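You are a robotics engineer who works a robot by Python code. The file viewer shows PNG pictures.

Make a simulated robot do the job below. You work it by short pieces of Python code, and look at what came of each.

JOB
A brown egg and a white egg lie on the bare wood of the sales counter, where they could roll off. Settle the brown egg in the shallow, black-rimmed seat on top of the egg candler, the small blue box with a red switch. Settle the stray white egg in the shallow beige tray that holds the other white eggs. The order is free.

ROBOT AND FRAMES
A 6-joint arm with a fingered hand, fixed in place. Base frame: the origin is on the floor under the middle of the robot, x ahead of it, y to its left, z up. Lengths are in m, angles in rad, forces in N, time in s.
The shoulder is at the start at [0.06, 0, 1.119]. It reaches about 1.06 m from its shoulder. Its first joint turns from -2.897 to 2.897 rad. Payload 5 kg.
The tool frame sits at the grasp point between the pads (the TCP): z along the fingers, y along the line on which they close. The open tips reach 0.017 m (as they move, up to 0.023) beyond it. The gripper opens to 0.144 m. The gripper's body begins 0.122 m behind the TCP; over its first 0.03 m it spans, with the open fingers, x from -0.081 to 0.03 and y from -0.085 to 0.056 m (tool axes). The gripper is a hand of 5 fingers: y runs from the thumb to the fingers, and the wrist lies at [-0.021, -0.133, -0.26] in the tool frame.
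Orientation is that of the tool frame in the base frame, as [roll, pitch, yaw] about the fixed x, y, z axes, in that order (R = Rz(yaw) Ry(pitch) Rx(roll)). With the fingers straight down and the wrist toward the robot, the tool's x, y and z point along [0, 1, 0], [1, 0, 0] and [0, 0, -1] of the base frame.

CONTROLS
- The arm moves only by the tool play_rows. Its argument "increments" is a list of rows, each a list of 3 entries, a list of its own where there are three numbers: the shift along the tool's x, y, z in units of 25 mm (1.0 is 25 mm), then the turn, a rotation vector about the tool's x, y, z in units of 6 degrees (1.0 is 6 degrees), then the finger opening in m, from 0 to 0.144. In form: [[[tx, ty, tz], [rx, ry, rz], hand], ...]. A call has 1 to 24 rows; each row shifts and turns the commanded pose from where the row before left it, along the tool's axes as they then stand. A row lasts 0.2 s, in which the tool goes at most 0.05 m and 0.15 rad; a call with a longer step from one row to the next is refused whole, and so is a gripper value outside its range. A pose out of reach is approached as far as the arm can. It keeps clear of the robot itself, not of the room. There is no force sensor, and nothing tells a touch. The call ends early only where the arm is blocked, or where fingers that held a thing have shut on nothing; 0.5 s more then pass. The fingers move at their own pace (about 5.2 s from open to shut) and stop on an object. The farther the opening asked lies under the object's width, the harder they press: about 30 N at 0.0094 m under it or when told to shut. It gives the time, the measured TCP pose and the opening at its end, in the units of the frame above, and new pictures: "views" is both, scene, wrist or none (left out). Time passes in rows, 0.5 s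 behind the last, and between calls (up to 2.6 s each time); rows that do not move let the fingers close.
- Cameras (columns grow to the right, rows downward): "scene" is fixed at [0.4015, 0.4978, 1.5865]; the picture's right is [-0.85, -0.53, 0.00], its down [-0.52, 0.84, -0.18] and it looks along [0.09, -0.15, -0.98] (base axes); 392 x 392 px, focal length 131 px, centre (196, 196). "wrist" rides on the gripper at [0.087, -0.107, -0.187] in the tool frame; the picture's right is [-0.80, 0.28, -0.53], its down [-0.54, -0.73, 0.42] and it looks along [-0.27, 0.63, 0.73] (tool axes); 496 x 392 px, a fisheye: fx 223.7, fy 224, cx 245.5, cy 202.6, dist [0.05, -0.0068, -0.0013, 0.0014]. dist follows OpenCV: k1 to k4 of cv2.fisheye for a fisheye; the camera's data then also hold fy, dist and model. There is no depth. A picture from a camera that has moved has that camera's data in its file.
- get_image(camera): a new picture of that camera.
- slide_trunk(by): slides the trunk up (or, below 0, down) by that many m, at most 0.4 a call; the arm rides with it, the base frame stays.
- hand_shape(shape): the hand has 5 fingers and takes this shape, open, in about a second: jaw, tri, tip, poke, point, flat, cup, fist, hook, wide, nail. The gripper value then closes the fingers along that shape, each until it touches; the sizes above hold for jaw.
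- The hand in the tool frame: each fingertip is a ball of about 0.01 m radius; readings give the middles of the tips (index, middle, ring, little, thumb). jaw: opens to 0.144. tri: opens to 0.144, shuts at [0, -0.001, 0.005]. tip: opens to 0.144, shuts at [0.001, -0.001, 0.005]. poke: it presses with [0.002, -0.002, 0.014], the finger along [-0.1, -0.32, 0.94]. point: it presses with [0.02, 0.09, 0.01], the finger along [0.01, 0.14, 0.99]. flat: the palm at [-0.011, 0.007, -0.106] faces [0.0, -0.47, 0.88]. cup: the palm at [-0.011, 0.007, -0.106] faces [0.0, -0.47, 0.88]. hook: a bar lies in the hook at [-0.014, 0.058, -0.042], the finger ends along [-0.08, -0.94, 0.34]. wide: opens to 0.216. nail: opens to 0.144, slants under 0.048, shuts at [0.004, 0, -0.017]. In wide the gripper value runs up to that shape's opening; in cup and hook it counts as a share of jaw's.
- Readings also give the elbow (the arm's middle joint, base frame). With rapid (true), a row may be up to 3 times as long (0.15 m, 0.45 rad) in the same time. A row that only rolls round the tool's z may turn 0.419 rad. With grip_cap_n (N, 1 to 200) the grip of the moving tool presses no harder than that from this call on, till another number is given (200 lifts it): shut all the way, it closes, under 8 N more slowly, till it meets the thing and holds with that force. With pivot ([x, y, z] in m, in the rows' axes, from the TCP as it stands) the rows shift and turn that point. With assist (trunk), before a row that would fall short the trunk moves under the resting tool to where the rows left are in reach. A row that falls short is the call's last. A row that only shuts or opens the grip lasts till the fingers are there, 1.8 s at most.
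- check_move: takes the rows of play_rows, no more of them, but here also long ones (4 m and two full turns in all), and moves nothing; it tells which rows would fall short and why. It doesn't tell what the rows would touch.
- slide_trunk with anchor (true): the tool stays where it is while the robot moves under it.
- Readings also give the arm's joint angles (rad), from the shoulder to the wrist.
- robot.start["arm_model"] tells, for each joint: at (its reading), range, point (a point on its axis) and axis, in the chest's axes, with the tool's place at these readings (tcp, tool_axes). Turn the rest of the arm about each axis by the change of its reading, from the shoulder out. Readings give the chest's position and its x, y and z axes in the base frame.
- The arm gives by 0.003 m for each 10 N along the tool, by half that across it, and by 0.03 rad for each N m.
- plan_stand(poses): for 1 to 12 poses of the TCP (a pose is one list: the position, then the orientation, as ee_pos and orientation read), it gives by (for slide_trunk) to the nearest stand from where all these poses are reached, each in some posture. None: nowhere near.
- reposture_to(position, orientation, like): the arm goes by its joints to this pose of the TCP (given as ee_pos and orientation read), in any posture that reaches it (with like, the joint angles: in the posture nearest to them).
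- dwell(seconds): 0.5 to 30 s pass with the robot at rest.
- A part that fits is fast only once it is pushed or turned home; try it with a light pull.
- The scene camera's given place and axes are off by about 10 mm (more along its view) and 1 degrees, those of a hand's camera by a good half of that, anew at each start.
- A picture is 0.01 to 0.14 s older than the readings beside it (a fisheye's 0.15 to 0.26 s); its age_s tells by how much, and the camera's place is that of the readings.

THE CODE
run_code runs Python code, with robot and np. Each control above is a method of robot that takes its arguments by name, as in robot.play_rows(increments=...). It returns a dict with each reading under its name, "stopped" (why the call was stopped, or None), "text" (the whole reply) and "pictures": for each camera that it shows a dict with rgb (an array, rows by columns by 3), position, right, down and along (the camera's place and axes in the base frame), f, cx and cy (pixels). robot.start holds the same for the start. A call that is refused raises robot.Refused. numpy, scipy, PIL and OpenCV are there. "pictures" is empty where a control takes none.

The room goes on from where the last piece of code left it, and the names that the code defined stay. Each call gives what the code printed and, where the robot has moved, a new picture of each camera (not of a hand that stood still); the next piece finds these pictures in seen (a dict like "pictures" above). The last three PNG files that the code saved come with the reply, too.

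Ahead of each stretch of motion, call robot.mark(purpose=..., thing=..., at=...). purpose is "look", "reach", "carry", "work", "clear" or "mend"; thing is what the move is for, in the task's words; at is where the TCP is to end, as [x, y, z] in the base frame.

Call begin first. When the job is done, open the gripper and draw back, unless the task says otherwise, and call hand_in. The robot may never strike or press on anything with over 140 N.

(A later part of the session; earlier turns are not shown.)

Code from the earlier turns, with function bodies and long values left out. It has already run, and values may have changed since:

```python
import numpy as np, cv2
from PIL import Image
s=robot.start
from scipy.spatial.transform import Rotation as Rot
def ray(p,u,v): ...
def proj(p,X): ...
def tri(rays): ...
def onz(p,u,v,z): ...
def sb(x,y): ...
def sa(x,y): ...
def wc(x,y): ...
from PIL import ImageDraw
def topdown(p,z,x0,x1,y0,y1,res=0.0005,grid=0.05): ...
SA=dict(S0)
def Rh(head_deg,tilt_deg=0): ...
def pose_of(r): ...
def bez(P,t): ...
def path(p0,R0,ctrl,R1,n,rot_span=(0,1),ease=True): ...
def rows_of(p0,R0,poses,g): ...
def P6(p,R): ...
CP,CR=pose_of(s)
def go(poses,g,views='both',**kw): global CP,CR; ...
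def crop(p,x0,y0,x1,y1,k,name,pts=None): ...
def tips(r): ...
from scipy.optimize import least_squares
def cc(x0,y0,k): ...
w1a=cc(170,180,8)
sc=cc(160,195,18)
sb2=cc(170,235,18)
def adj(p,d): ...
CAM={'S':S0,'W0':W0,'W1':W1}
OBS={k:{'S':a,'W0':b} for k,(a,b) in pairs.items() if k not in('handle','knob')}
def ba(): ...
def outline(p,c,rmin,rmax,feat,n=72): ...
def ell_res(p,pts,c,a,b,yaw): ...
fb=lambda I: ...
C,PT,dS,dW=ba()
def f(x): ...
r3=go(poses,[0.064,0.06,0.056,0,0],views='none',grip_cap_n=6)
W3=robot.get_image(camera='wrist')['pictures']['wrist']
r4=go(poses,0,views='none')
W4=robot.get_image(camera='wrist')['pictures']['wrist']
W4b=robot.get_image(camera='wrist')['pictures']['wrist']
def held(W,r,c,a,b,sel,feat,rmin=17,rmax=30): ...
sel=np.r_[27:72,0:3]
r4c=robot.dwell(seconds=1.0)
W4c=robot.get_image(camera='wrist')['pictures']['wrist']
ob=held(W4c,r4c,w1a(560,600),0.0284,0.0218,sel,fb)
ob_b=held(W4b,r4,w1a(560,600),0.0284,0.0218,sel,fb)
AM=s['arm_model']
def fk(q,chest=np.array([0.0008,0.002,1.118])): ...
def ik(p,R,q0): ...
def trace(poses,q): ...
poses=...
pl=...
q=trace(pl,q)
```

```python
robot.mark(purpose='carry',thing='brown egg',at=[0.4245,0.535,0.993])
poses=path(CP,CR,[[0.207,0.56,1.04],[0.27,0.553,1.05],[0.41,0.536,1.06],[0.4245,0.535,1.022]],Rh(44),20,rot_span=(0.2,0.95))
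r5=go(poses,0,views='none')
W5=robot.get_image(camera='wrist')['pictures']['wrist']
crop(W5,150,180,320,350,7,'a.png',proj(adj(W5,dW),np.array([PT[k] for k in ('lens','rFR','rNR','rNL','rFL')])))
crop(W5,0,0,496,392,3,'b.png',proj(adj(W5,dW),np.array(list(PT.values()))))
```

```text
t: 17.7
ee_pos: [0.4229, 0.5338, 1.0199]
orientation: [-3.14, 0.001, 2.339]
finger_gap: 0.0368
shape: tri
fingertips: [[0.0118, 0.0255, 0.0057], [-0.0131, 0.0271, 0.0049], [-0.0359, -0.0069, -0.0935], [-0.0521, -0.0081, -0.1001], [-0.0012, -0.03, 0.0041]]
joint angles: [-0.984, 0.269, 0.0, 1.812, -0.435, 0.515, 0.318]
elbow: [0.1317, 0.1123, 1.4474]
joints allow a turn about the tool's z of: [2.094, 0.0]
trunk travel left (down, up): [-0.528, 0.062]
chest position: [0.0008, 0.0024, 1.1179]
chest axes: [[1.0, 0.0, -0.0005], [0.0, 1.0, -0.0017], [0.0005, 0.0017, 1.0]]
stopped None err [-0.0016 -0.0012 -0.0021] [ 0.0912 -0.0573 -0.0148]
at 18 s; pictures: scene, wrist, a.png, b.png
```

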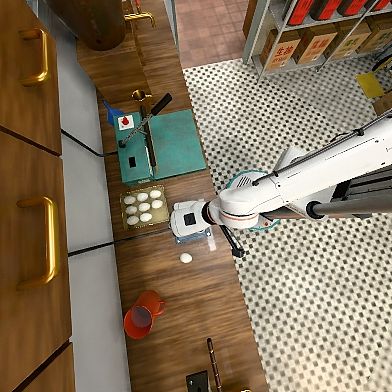

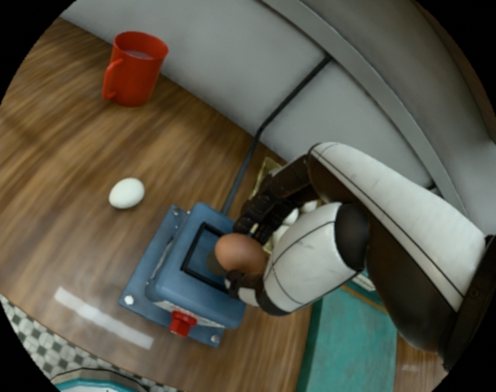

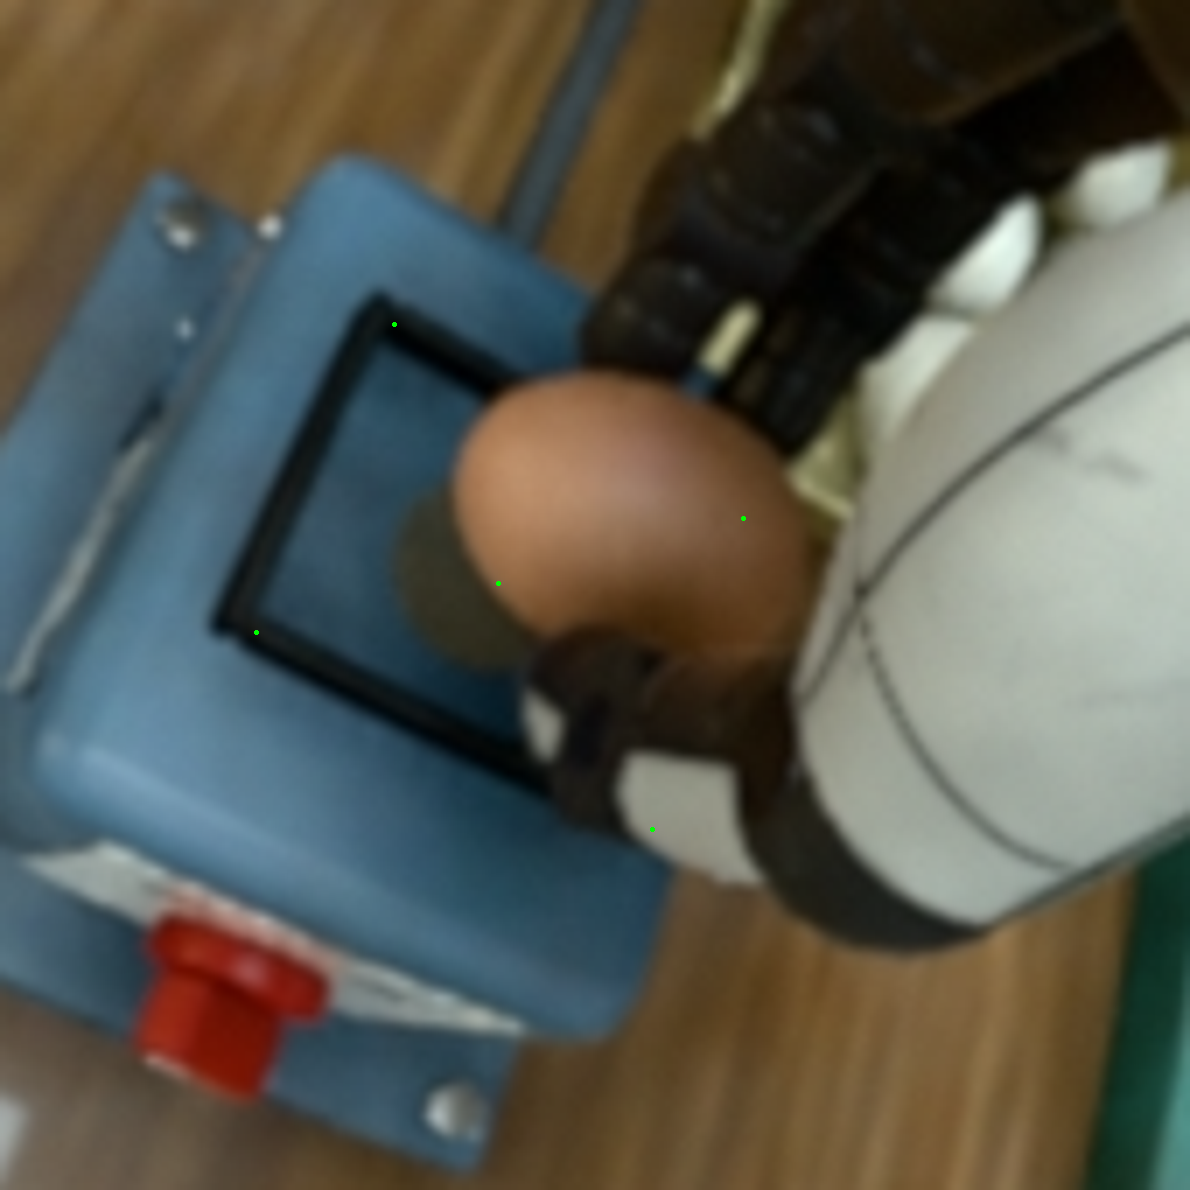

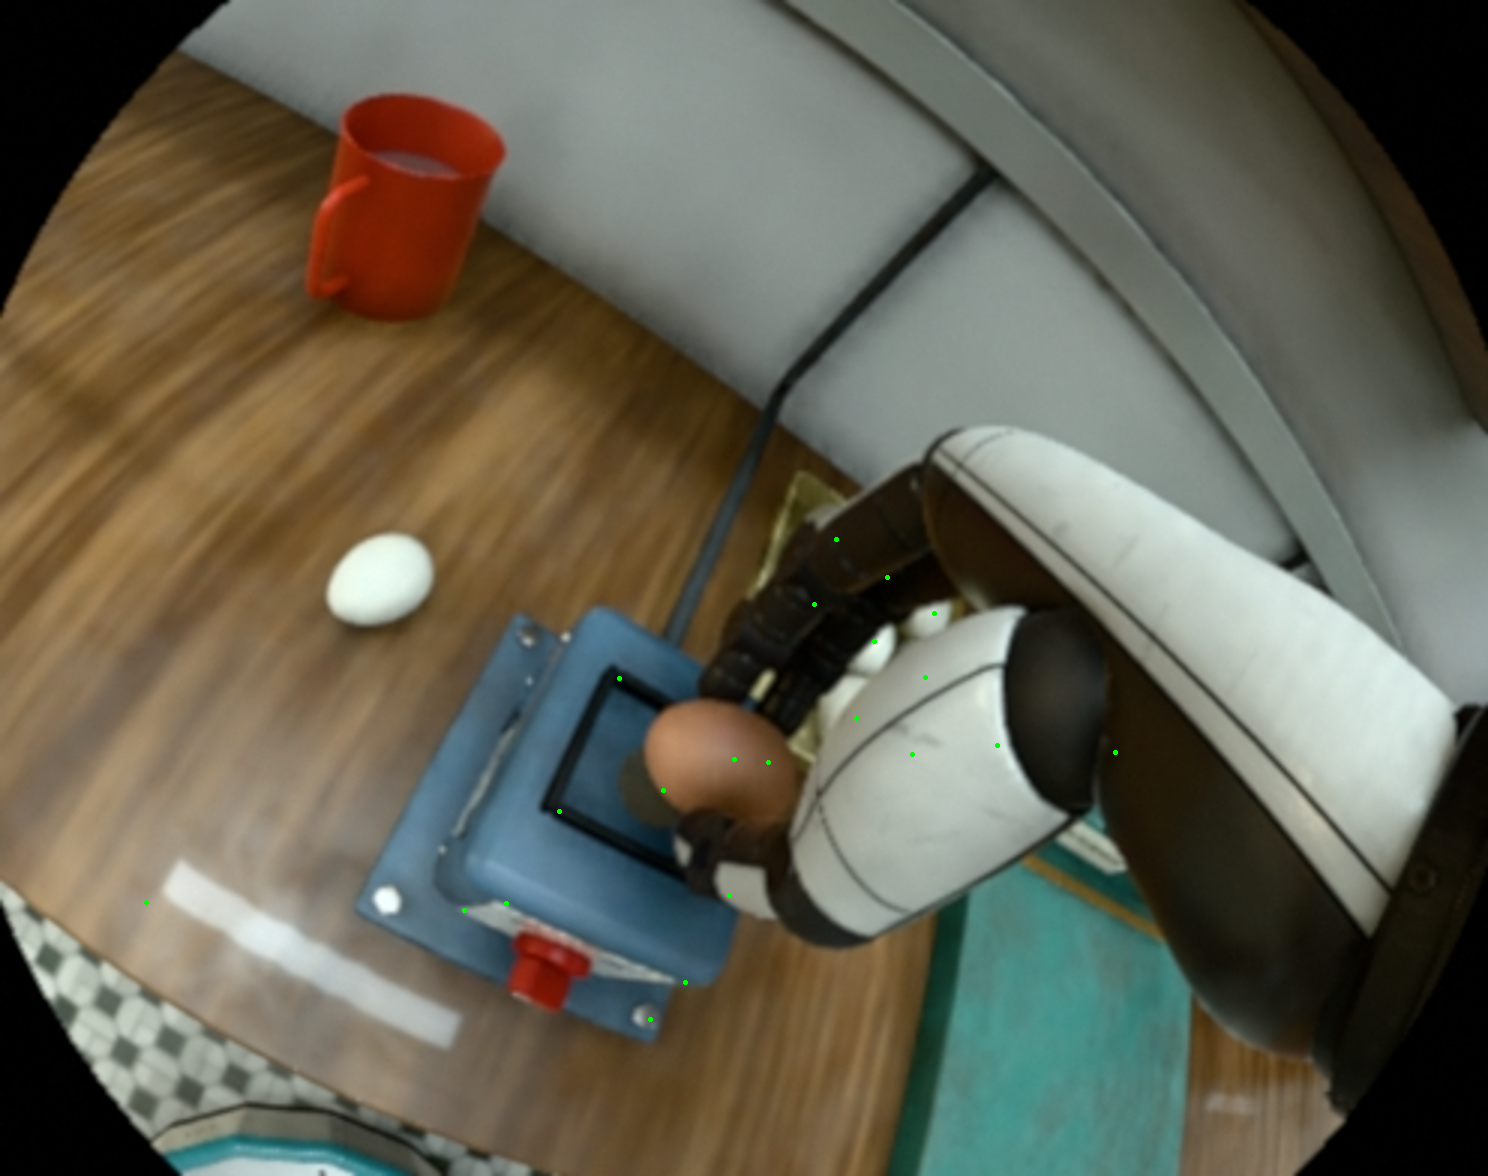

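```python
CAM['W5']=W5;w5a=cc(150,180,7);w5b=cc(0,0,3);CAM['W3']=W3
OBS['rFL']['W5']=w5a(381,306);OBS['rNL']['W5']=w5a(240,620);OBS['lens']['W5']=w5a(487,575);OBS['screw2']['W5']=w5a(457,1112)
OBS['pl2']['W5']=w5a(105,842);OBS['pl3']['W5']=w5a(527,1027)
OBS['screw3']={'S':sc(872,703),'W5':w5b(387,900),'W3':w1a(1102,1047)};OBS['screw4']={'S':sc(335,840),'W5':w5a(181,224)}
OBS['white']={'S':sb2(288,413),'W5':w5b(381,579)}
OBS['cablefoot']={'S':sb(30,657),'W5':w5b(771,410)}
C,PT,dS,dW=ba()
ob=held(W5,r5,w1a(560,600),0.0284,0.0218,sel,fb)
o=least_squares(f,[0.2,0.555,0.877,0.029,0.021,0],loss='soft_l1',f_scale=0.4);print(o.x,np.degrees(o.x[5]),o.cost);EB=o.x
ob=held(W3,r3,w1a(560,600),EB[3],EB[4],sel,fb);ob=held(W5,r5,w1a(560,600),EB[3],EB[4],sel,fb)
fw=lambda I:I[...,2]
ow5=outline(W5,w5b(381,579),10,23,fw);ows=outline(SA,sb2(288,413),2.5,8,fw,36)
o=least_squares(lambda x:np.r_[ell_res(C['W5'],ow5,x[:3],*x[3:]),0.5*ell_res(C['S'],ows,x[:3],*x[3:])]*1e3,[0.35,0.686,0.877,0.029,0.021,0.3],loss='soft_l1',f_scale=0.4);print('white',o.x,np.degrees(o.x[5]),o.cost)
topdown(C['W5'],PT['lens'][2],0.33,0.52,0.44,0.63,res=0.0002,grid=0.01).save('a.png')
topdown(C['W1'],PT['lens'][2],0.33,0.52,0.44,0.63,res=0.0002,grid=0.01).save('b.png')
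```

```text
cost 13.016452572230952 S [-0.0038  0.0036  0.0079] [ 0.0583 -0.4437  0.6036] W [ 0.0026 -0.0005  0.0064] [ 0.1872 -0.4084  0.3116]
e1 [0.6752 0.5018 0.8733] raw [0.6654 0.4955 0.8843] sd [0.0033 0.0017 0.0031] [0.2, 0.2, 0.4]
e2 [0.6364 0.542  0.8718] raw [0.6288 0.5374 0.8761] sd [0.0033 0.0024 0.0043] [0.1, 0.1]
e3 [0.7253 0.5518 0.8757] raw [0.7147 0.5451 0.8865] sd [0.0037 0.0019 0.0031] [0.1, 0.0, 0.2]
e4 [0.6863 0.5919 0.8744] raw [0.6761 0.5845 0.8848] sd [0.0035 0.0019 0.0031] [0.3, 0.4, 0.5]
e5 [0.6475 0.632  0.8707] raw [0.6403 0.628  0.8726] sd [0.0036 0.0027 0.0045] [0.0, 0.0]
e6 [0.774  0.5996 0.8775] raw [0.7671 0.5967 0.8786] sd [0.0044 0.0028 0.0046] [0.1, 0.2]
e7 [0.7347 0.6395 0.8773] raw [0.7278 0.6365 0.878 ] sd [0.0043 0.0029 0.0046] [0.0, 0.0]
e8 [0.6957 0.6796 0.8769] raw [0.6889 0.6766 0.8771] sd [0.0041 0.003  0.0046] [0.0, 0.0]
plateFL [0.5163 0.227  0.872 ] raw [0.509  0.2248 0.8897] sd [0.0021 0.0012 0.0057] [0.2, 0.2]
plateFR [ 0.7836 -0.0439  0.8881] raw [ 0.7797 -0.0461  0.8941] sd [0.007  0.0054 0.0087] [0.1, 0.2]
screw1 [0.535  0.5463 0.8584] raw [0.5275 0.5407 0.864 ] sd [0.0028 0.0023 0.0044] [0.1, 0.1]
screw2 [0.4189 0.4301 0.8601] raw [0.4134 0.4252 0.8694] sd [0.0018 0.0009 0.003 ] [0.2, 0.4, 0.2, 0.1]
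blackwin [0.8459 0.4224 0.9429] raw [0.839  0.4202 0.9465] sd [0.0044 0.0023 0.004 ] [0.1, 0.1]
lens [0.4264 0.5389 0.9555] raw [0.4189 0.5336 0.965 ] sd [0.0018 0.0009 0.0025] [0.1, 0.1, 0.2]
rFR [0.4765 0.5345 0.9644] raw [0.4689 0.5275 0.9739] sd [0.0026 0.0013 0.0026] [0.4, 0.5]
rNR [0.4312 0.4892 0.9653] raw [0.424  0.483  0.9747] sd [0.0024 0.0011 0.0026] [0.0, 0.0]
rNL [0.3774 0.5441 0.9629] raw [0.3704 0.5386 0.9724] sd [0.0015 0.001  0.0024] [0.1, 0.2, 0.1]
rFL [0.4204 0.5885 0.9649] raw [0.4122 0.5819 0.9749] sd [0.0019 0.0011 0.0025] [0.1, 0.4, 0.4]
label [0.7622 0.4764 0.8871] raw [0.7513 0.4713 0.8994] sd [0.0041 0.0016 0.0029] [0.0, 0.3, 0.3]
brown [0.2059 0.5607 0.8671] raw [0.1996 0.5513 0.8828] sd [0.0014 0.0019 0.0036] [0.4, 0.2, 0.4]
pl1 [0.3472 0.5182 0.8666] raw [0.3488 0.5137 0.8691] sd [0.0052 0.0017 0.0054] [0.3, 0.3]
pl2 [0.3484 0.5176 0.9465] raw [0.3442 0.5128 0.9529] sd [0.0012 0.0009 0.0019] [0.2, 0.3, 0.3]
pl3 [0.4059 0.4609 0.9446] raw [0.4013 0.4564 0.9514] sd [0.0014 0.0007 0.002 ] [0.4, 0.1, 0.2]
screw3 [0.3172 0.5324 0.8604] raw [0.3112 0.5268 0.8696] sd [0.0014 0.0011 0.0025] [0.3, 0.3, 0.2]
screw4 [0.432  0.6489 0.8595] raw [0.4222 0.6401 0.8771] sd [0.0029 0.0024 0.0064] [0.1, 0.1]
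white [0.3563 0.6957 0.8619] raw [0.3483 0.6839 0.8829] sd [0.0022 0.0034 0.0072] [0.2, 0.2]
cablefoot [0.7284 0.8354 0.8483] raw [0.7132 0.8256 0.8612] sd [0.0057 0.0037 0.0058] [0.5, 0.9]
[-0.0009  0.0043  0.0151] 6.985386533546479 10.531262984948839
[ 0.2068  0.5614  0.8663  0.0282  0.0217 -0.0704] -4.032308761823009 10.683638922632182
[0.0007 0.0028 0.0117] 7.386211590245026 2.1619835335944786
[-0.0003  0.0035  0.0137] 6.900170226798105 10.500919429285679
white [0.3563 0.6946 0.8639 0.0309 0.0227 0.3621] 20.746462338473457 7.747959709083031
at 18 s; pictures: a.png, b.png
```

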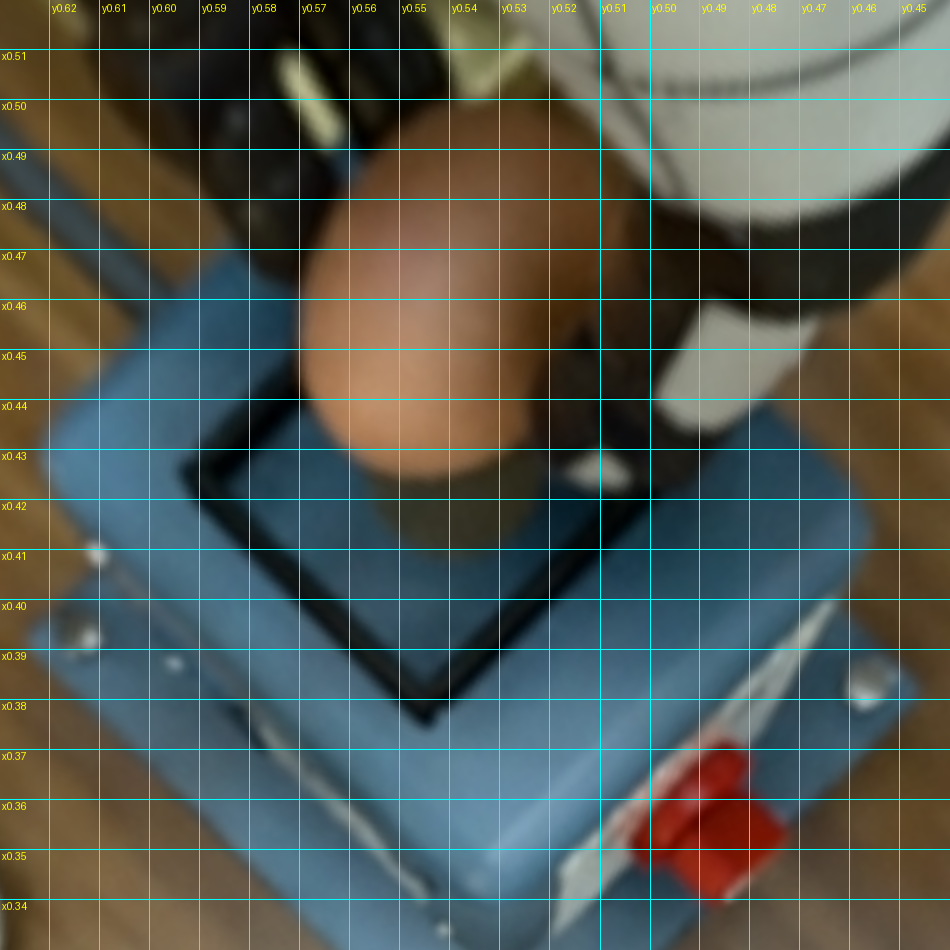

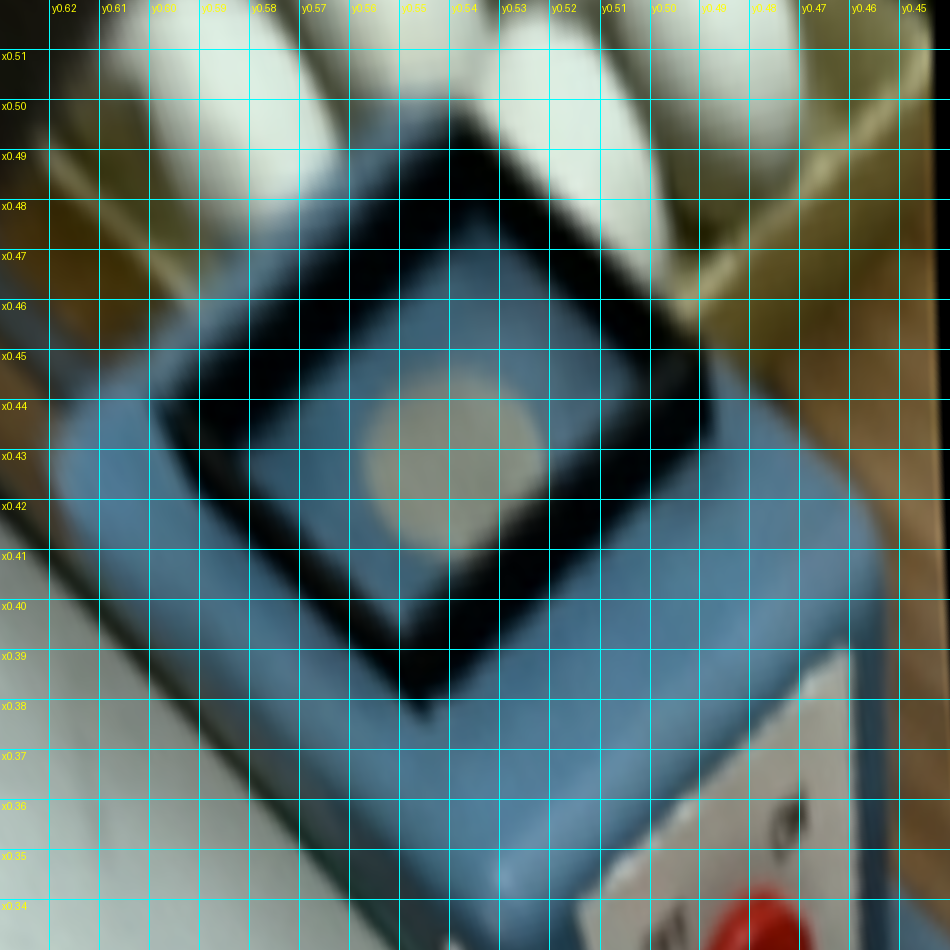

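```python
poses=path(CP,CR,[[0.4255,0.538,1.005],[0.4255,0.538,0.9915]],Rh(42.5),7)
r6=go(poses,0,views='none')
W6=robot.get_image(camera='wrist')['pictures']['wrist']
crop(W6,150,180,320,350,7,'a.png',proj(adj(W6,dW),np.array([PT[k] for k in ('lens','rFR','rNR','rNL','rFL')])))
fb2=lambda I:I[...,0]*1.0
sel2=np.r_[27:66]
for W,r in ((W4b,r4),(W5,r5),(W6,r6)): ob=held(W,r,w1a(560,600),EB[3],EB[4],sel2,fb2);print(ob.mean(0))
```

```text
t: 19.4
ee_pos: [0.4241, 0.5375, 0.9919]
orientation: [3.14, 0.001, 2.312]
finger_gap: 0.0362
shape: tri
fingertips: [[0.0118, 0.0255, 0.0057], [-0.0131, 0.0271, 0.0049], [-0.0359, -0.0069, -0.0935], [-0.0521, -0.0081, -0.1001], [0.0004, -0.0303, 0.005]]
joint angles: [-0.995, 0.312, 0.0, 1.834, -0.525, 0.452, 0.471]
elbow: [0.1392, 0.1221, 1.4458]
joints allow a turn about the tool's z of: [2.269, 0.0]
trunk travel left (down, up): [-0.528, 0.062]
chest position: [0.0014, 0.0028, 1.1192]
chest axes: [[1.0, 0.0, -0.0005], [0.0, 1.0, -0.0018], [0.0005, 0.0018, 1.0]]
stopped None err [-0.0014 -0.0005  0.0004] [-0.0912 -0.0573  0.0321]
[0.0007 0.0022 0.0171] 5.507382456538571 0.9513948015449195
[230.0073 244.0984]
[-0.0007  0.0043  0.0154] 6.198882239127706 1.2549521925906921
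[230.1764 244.2608]
[-0.0013  0.0032  0.0169] 3.9330563715306273 1.1718159212498955
[230.065  244.2219]
at 19 s; pictures: scene, wrist, a.png
```

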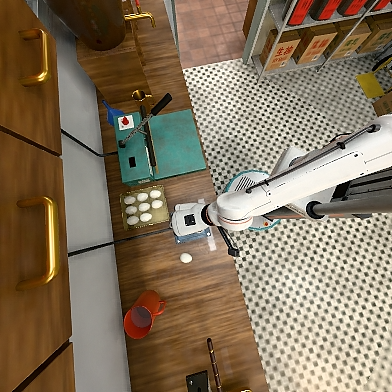

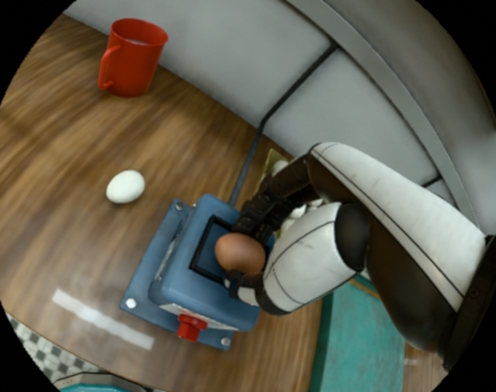

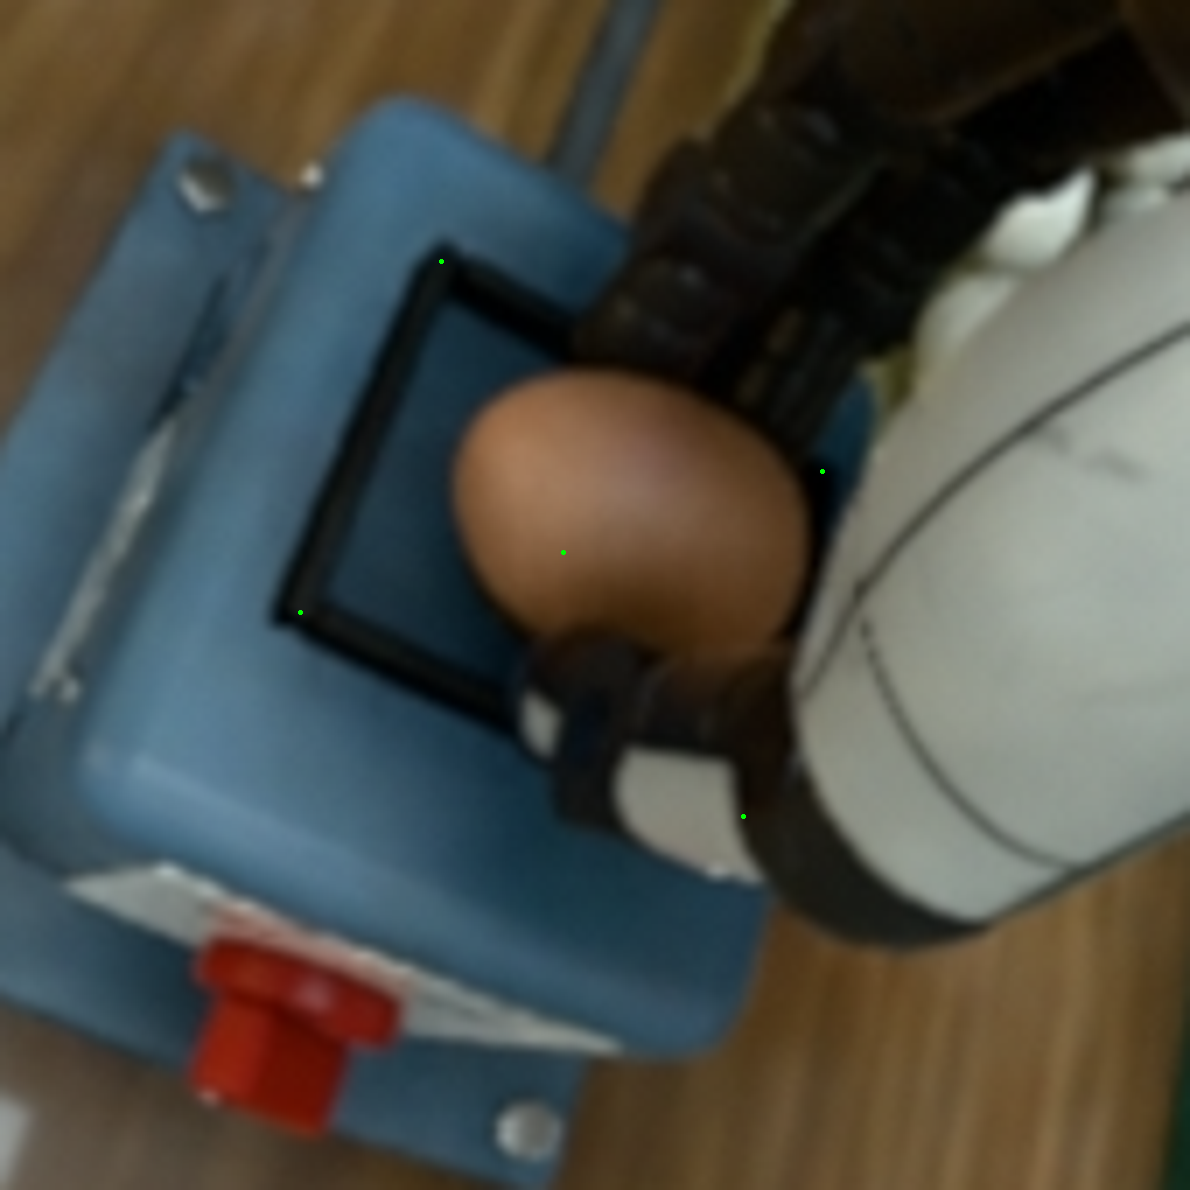

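```python
poses=path(CP,CR,[CP+np.array([0,0,-0.004])],CR,2)
r7=go(poses,0,views='none')
W7=robot.get_image(camera='wrist')['pictures']['wrist']
crop(W7,150,180,320,350,7,'a.png',proj(adj(W7,dW),np.array([PT[k] for k in ('lens','rFR','rNR','rNL','rFL')])))
for W,r in ((W6,r6),(W7,r7)): ob=held(W,r,w1a(560,600),EB[3],EB[4],sel2,fb2);print(ob.mean(0))
```

```text
t: 19.9
ee_pos: [0.4239, 0.5367, 0.9893]
orientation: [3.139, 0.002, 2.315]
finger_gap: 0.0361
shape: tri
fingertips: [[0.0118, 0.0255, 0.0057], [-0.0131, 0.0271, 0.0049], [-0.0359, -0.0069, -0.0935], [-0.0521, -0.0081, -0.1001], [0.0004, -0.0303, 0.005]]
joint angles: [-0.993, 0.316, 0.0, 1.838, -0.531, 0.443, 0.48]
elbow: [0.1392, 0.1221, 1.4458]
joints allow a turn about the tool's z of: [2.269, 0.0]
trunk travel left (down, up): [-0.528, 0.062]
chest position: [0.0012, 0.0026, 1.1193]
chest axes: [[1.0, 0.0, -0.0004], [0.0, 1.0, -0.0016], [0.0004, 0.0016, 1.0]]
stopped None err [-0.0016 -0.0013  0.0018] [-0.1487 -0.1144 -0.1399]
[-0.0013  0.0032  0.0169] 3.9330563715306273 1.1718159212498955
[230.065  244.2219]
[-0.0016  0.0031  0.0169] 4.285023453297123 1.340554261117172
[230.1063 244.2026]
at 20 s; pictures: scene, wrist, a.png
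```

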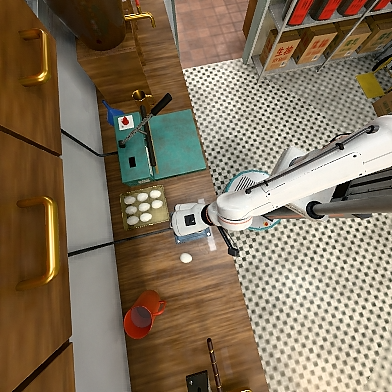

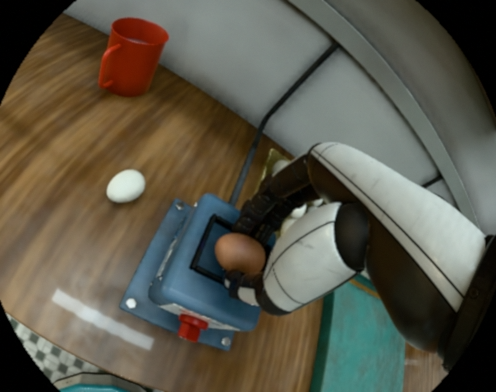

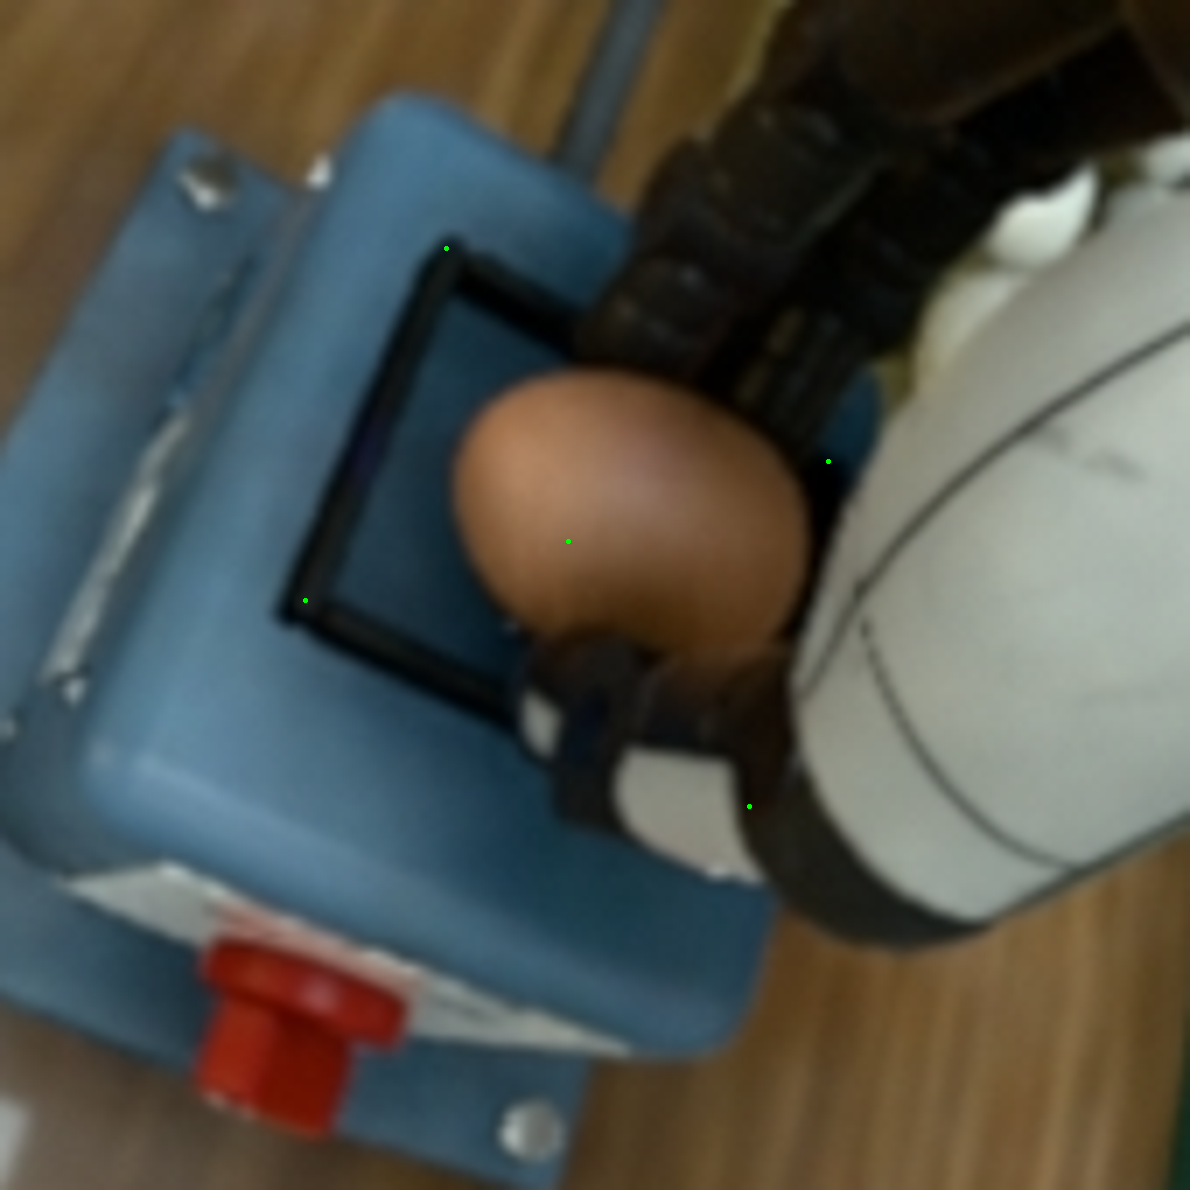

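```python
W7b=robot.get_image(camera='wrist')['pictures']['wrist']
for W,r in ((W7,r7),(W7b,r7)): ob=held(W,r,w1a(560,600),EB[3],EB[4],sel2,fb2);print(ob.mean(0),W['position'])
def shift(A,B,x0,y0,x1,y1):
    a=cv2.cvtColor(A['rgb'],cv2.COLOR_RGB2GRAY).astype(np.float32);b=cv2.cvtColor(B['rgb'],cv2.COLOR_RGB2GRAY).astype(np.float32)
    M=np.array([[1,0,x0],[0,1,y0]],np.float32)
    c,M=cv2.findTransformECC(np.ascontiguousarray(a[y0:y1,x0:x1]),b,M,cv2.MOTION_TRANSLATION,(3,100,1e-6),None,1)
    return np.round(M[:,2]-[x0,y0],2)
for n,box in {'rim':(185,205,214,280),'thumb':(236,284,275,305),'egg':(214,230,262,268),'finger':(245,165,310,215)}.items():
    print(n,shift(W6,W7,*box),shift(W6,W7b,*box), shift(W5,W6,*box) if n!='rim' else '')
```

```text
[-0.0016  0.0031  0.0169] 4.285023453297123 1.340554261117172
[230.1063 244.2026] [0.2848 0.5282 1.1739]
[-0.0018  0.0035  0.0177] 4.986847820651185 1.0388670936549573
[230.0997 244.2038] [0.2848 0.5282 1.1739]
rim [ 0.8  -0.25] [ 0.81 -0.25] 
thumb [0.01 0.02] [0.02 0.03] [-0.26 -0.43]
egg [ 0.1  -0.01] [ 0.09 -0.01] [ 0.27 -0.36]
finger [ 0.33 -0.2 ] [ 0.32 -0.2 ] [ 4.34 -2.6 ]
at 20 s; pictures: none, as the robot has not moved
```

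```python
robot.mark(purpose='clear',thing='brown egg',at=[0.4255,0.538,1.04])
up=path(CP,CR,[CP+np.array([0,0,0.052])],CR,5)
poses=[(CP,CR)]+up
r8=go(poses,[0.064]+[0.068,0.07,0.072,0.074,0.076],views='none')
W8=robot.get_image(camera='wrist')['pictures']['wrist']
crop(W8,150,180,320,350,7,'a.png',proj(adj(W8,dW),np.array([PT[k] for k in ('lens','rFR','rNR','rNL','rFL')]+[PT['lens']+[0,0,0.0217]])))
topdown(adj(SA,dS),0.875,0.5,0.86,0.42,0.76,res=0.0003,grid=0.02).save('b.png')
topdown(C['W0'],0.875,0.5,0.86,0.42,0.76,res=0.0003,grid=0.02).save('c.png')
```

```text
t: 22.5
ee_pos: [0.4232, 0.5359, 1.0405]
orientation: [-3.136, 0.002, 2.312]
finger_gap: 0.0747
shape: tri
fingertips: [[0.0112, 0.0484, 0.0061], [-0.0121, 0.0481, 0.005], [-0.0352, -0.0107, -0.0789], [-0.0523, -0.011, -0.088], [-0.0011, -0.0486, 0.0047]]
joint angles: [-0.993, 0.258, 0.0, 1.777, -0.463, 0.581, 0.332]
elbow: [0.1318, 0.1065, 1.4472]
joints allow a turn about the tool's z of: [2.094, 0.0]
trunk travel left (down, up): [-0.528, 0.062]
chest position: [0.0013, 0.0027, 1.1192]
chest axes: [[1.0, 0.0, -0.0004], [0.0, 1.0, -0.0017], [0.0004, 0.0017, 1.0]]
stopped None err [-0.0023 -0.0021  0.001 ] [ 0.3205 -0.1145  0.0325]
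at 23 s; pictures: scene, wrist, a.png, b.png, c.png
```

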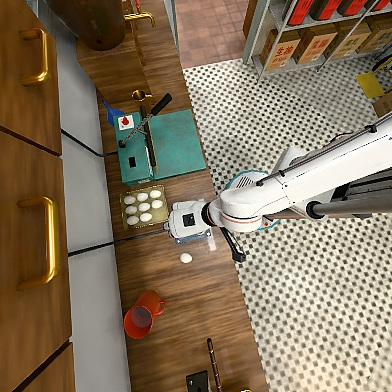

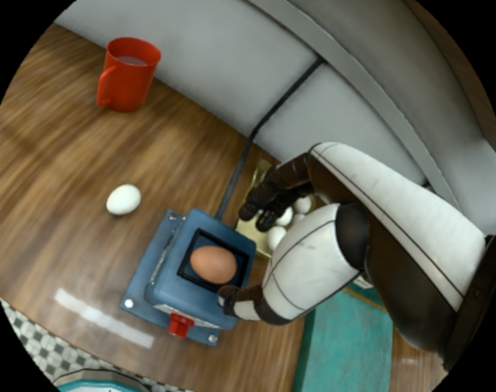

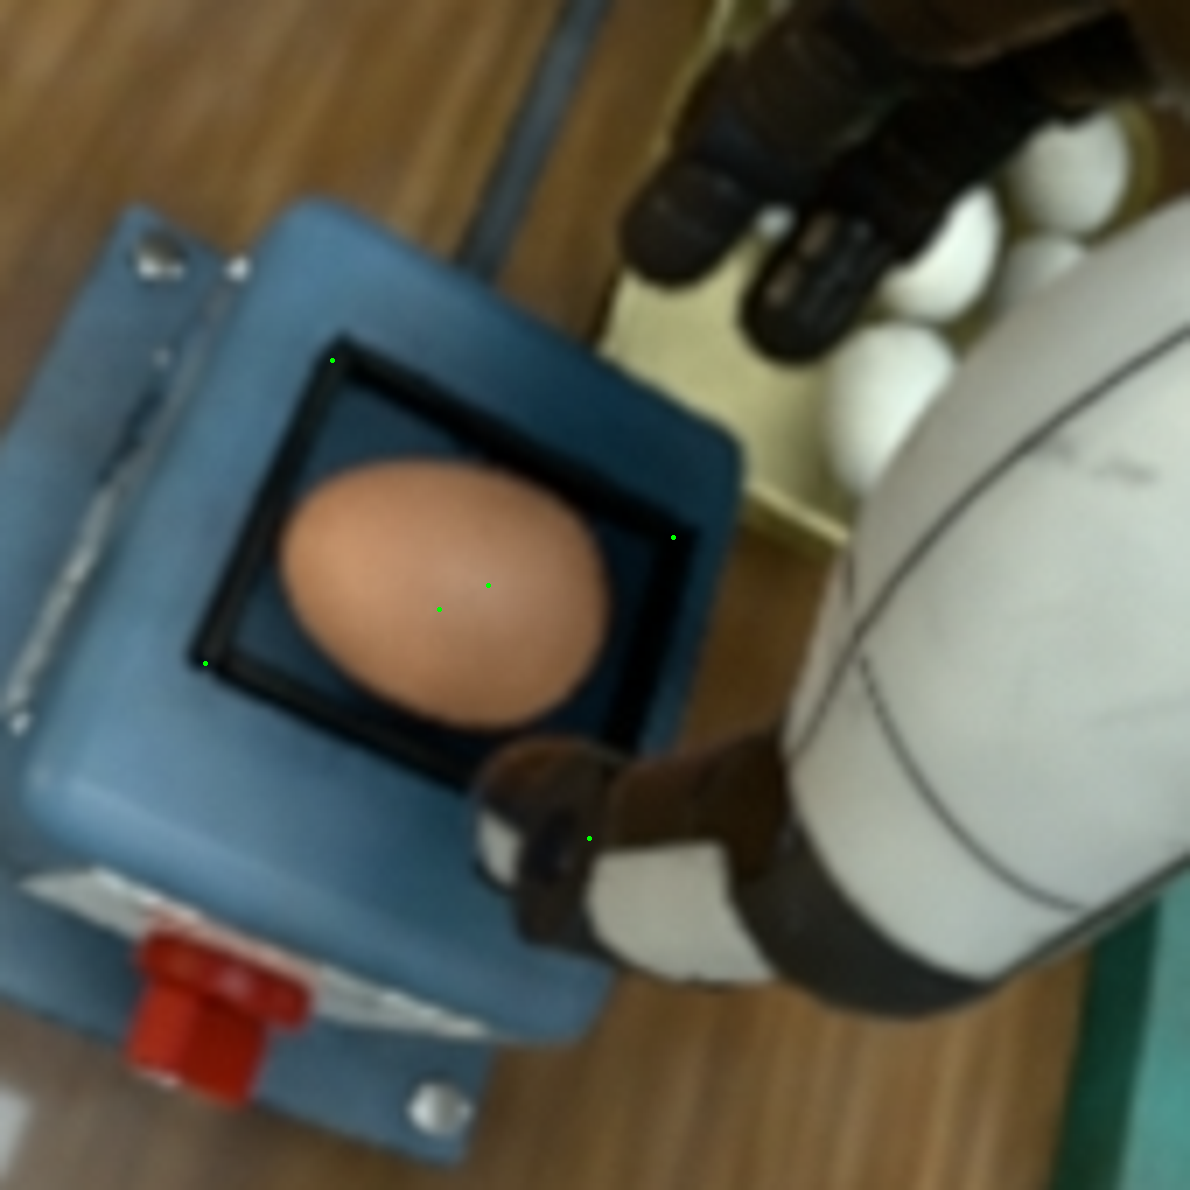

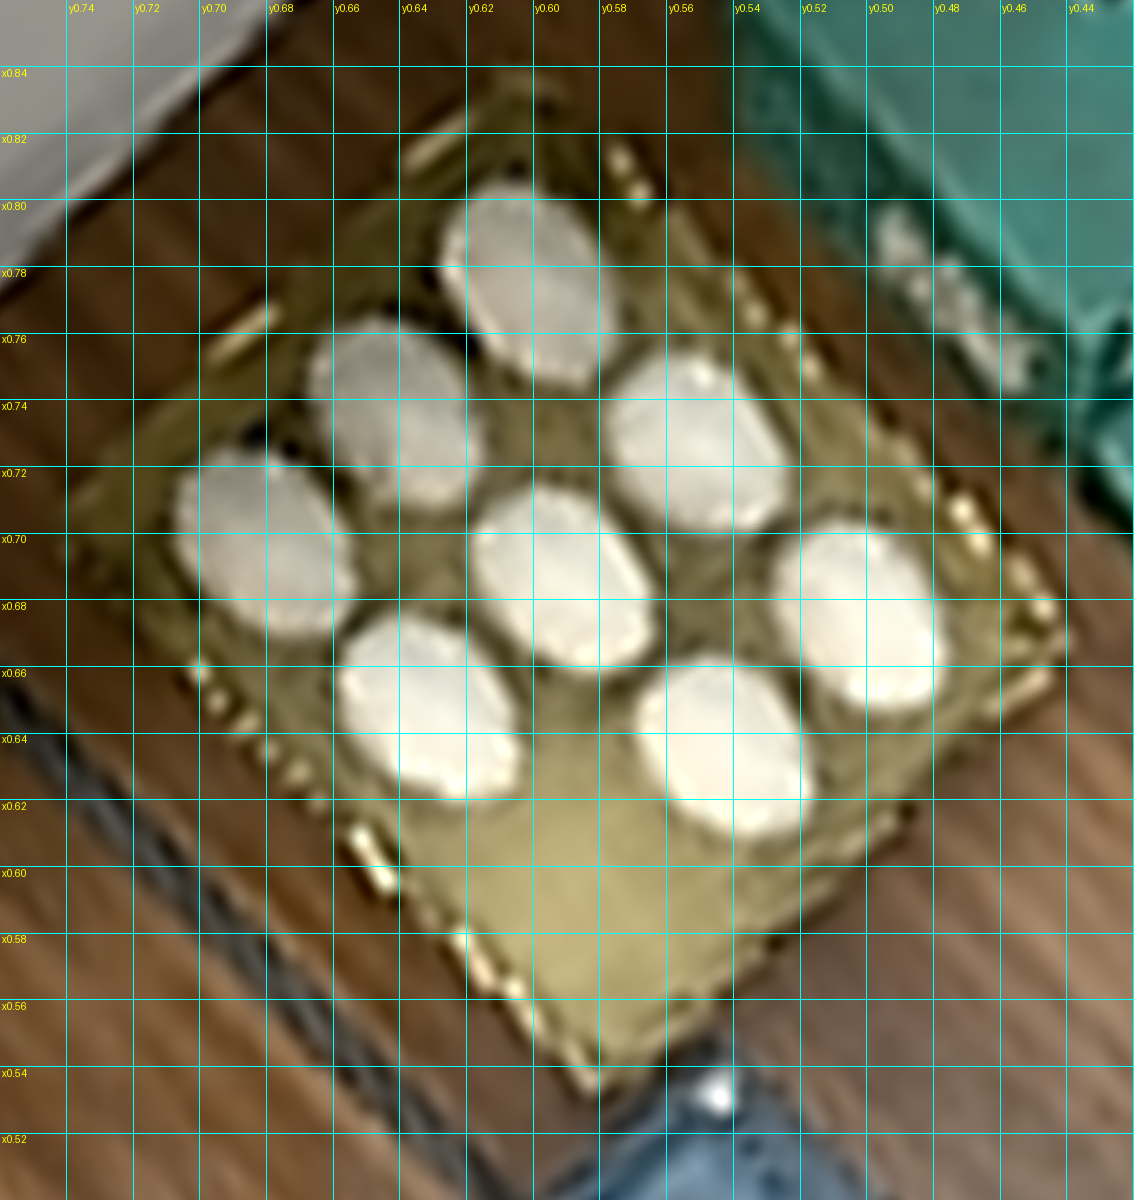

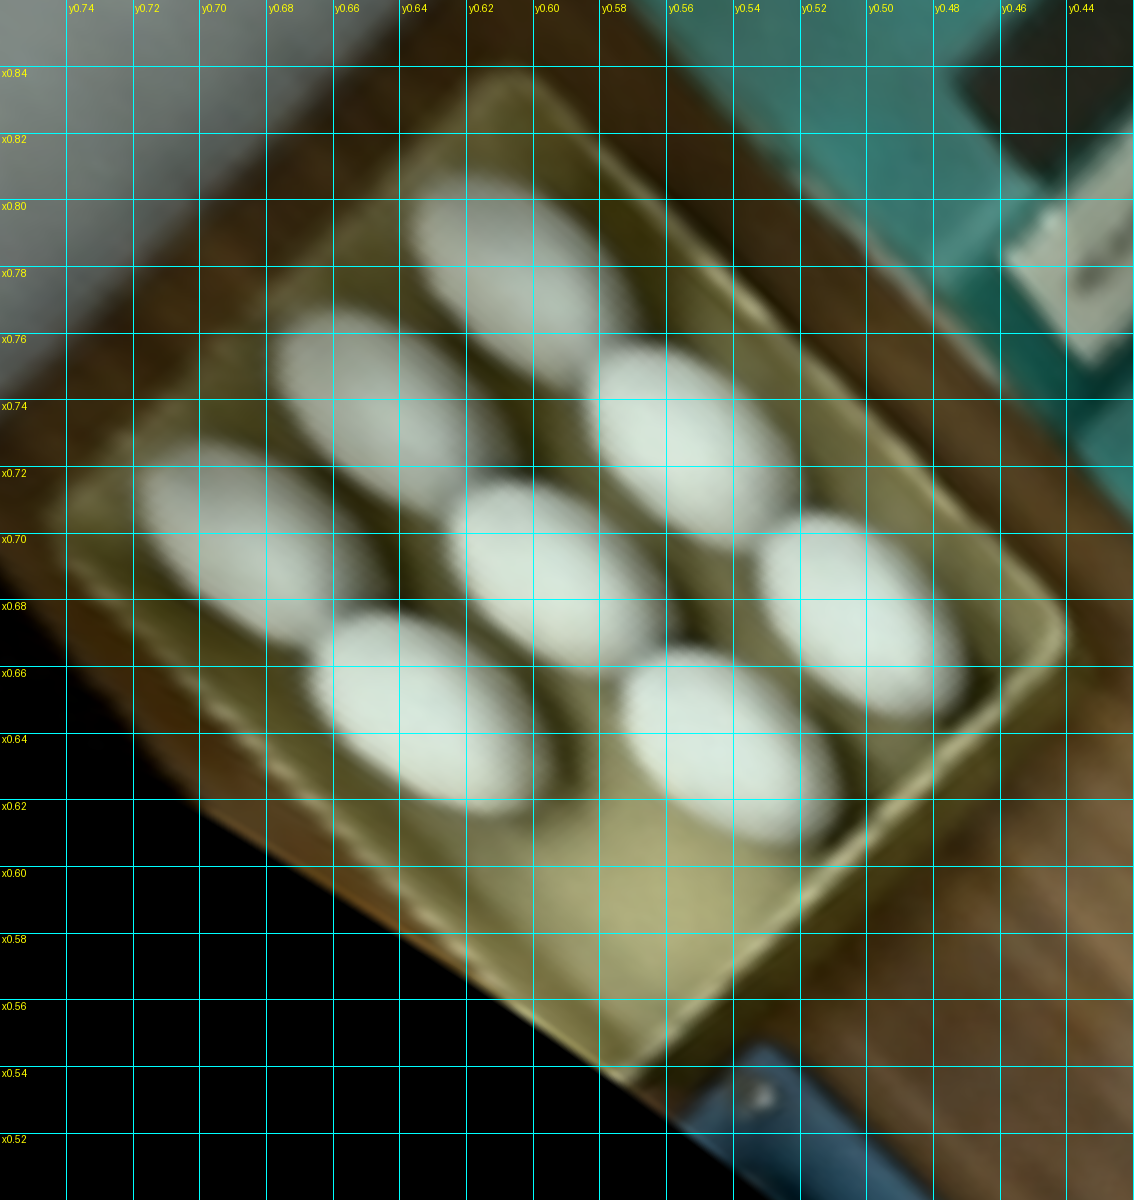

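```python
def toolplane(W,r,xp,name,res=0.0002):
    p,R=pose_of(r);ys=np.arange(-0.1,0.1,res);zs=np.arange(-0.14,0.05,res)
    YY,ZZ=np.meshgrid(ys,zs);X=p+R.apply(np.stack([np.full(YY.size,xp),YY.ravel(),ZZ.ravel()],1))
    uv=proj(W,X).astype(np.float32)
    rgb=(255*(W['rgb']/255.)**0.55).astype(np.uint8)
    I=Image.fromarray(cv2.remap(rgb,uv[:,0].reshape(YY.shape),uv[:,1].reshape(YY.shape),cv2.INTER_CUBIC));d=ImageDraw.Draw(I)
    for y in np.arange(-0.1,0.1,0.02): c=(y+0.1)/res;d.line([(c,0),(c,I.height)],fill=(0,255,255));d.text((c+2,2),'%.2f'%y,fill=(255,255,0))
    for z in np.arange(-0.14,0.05,0.02): c=(z+0.14)/res;d.line([(0,c),(I.width,c)],fill=(0,255,255));d.text((2,c),'%.2f'%z,fill=(255,255,0))
    I.save(name)
toolplane(adj(W4b,dW*0.6),r4,0.012,'a.png');toolplane(adj(W4b,dW*0.6),r4,0.0,'b.png');toolplane(adj(SA,dS),s,0.0,'c.png')
```

```text
at 23 s; pictures: a.png, b.png, c.png
```

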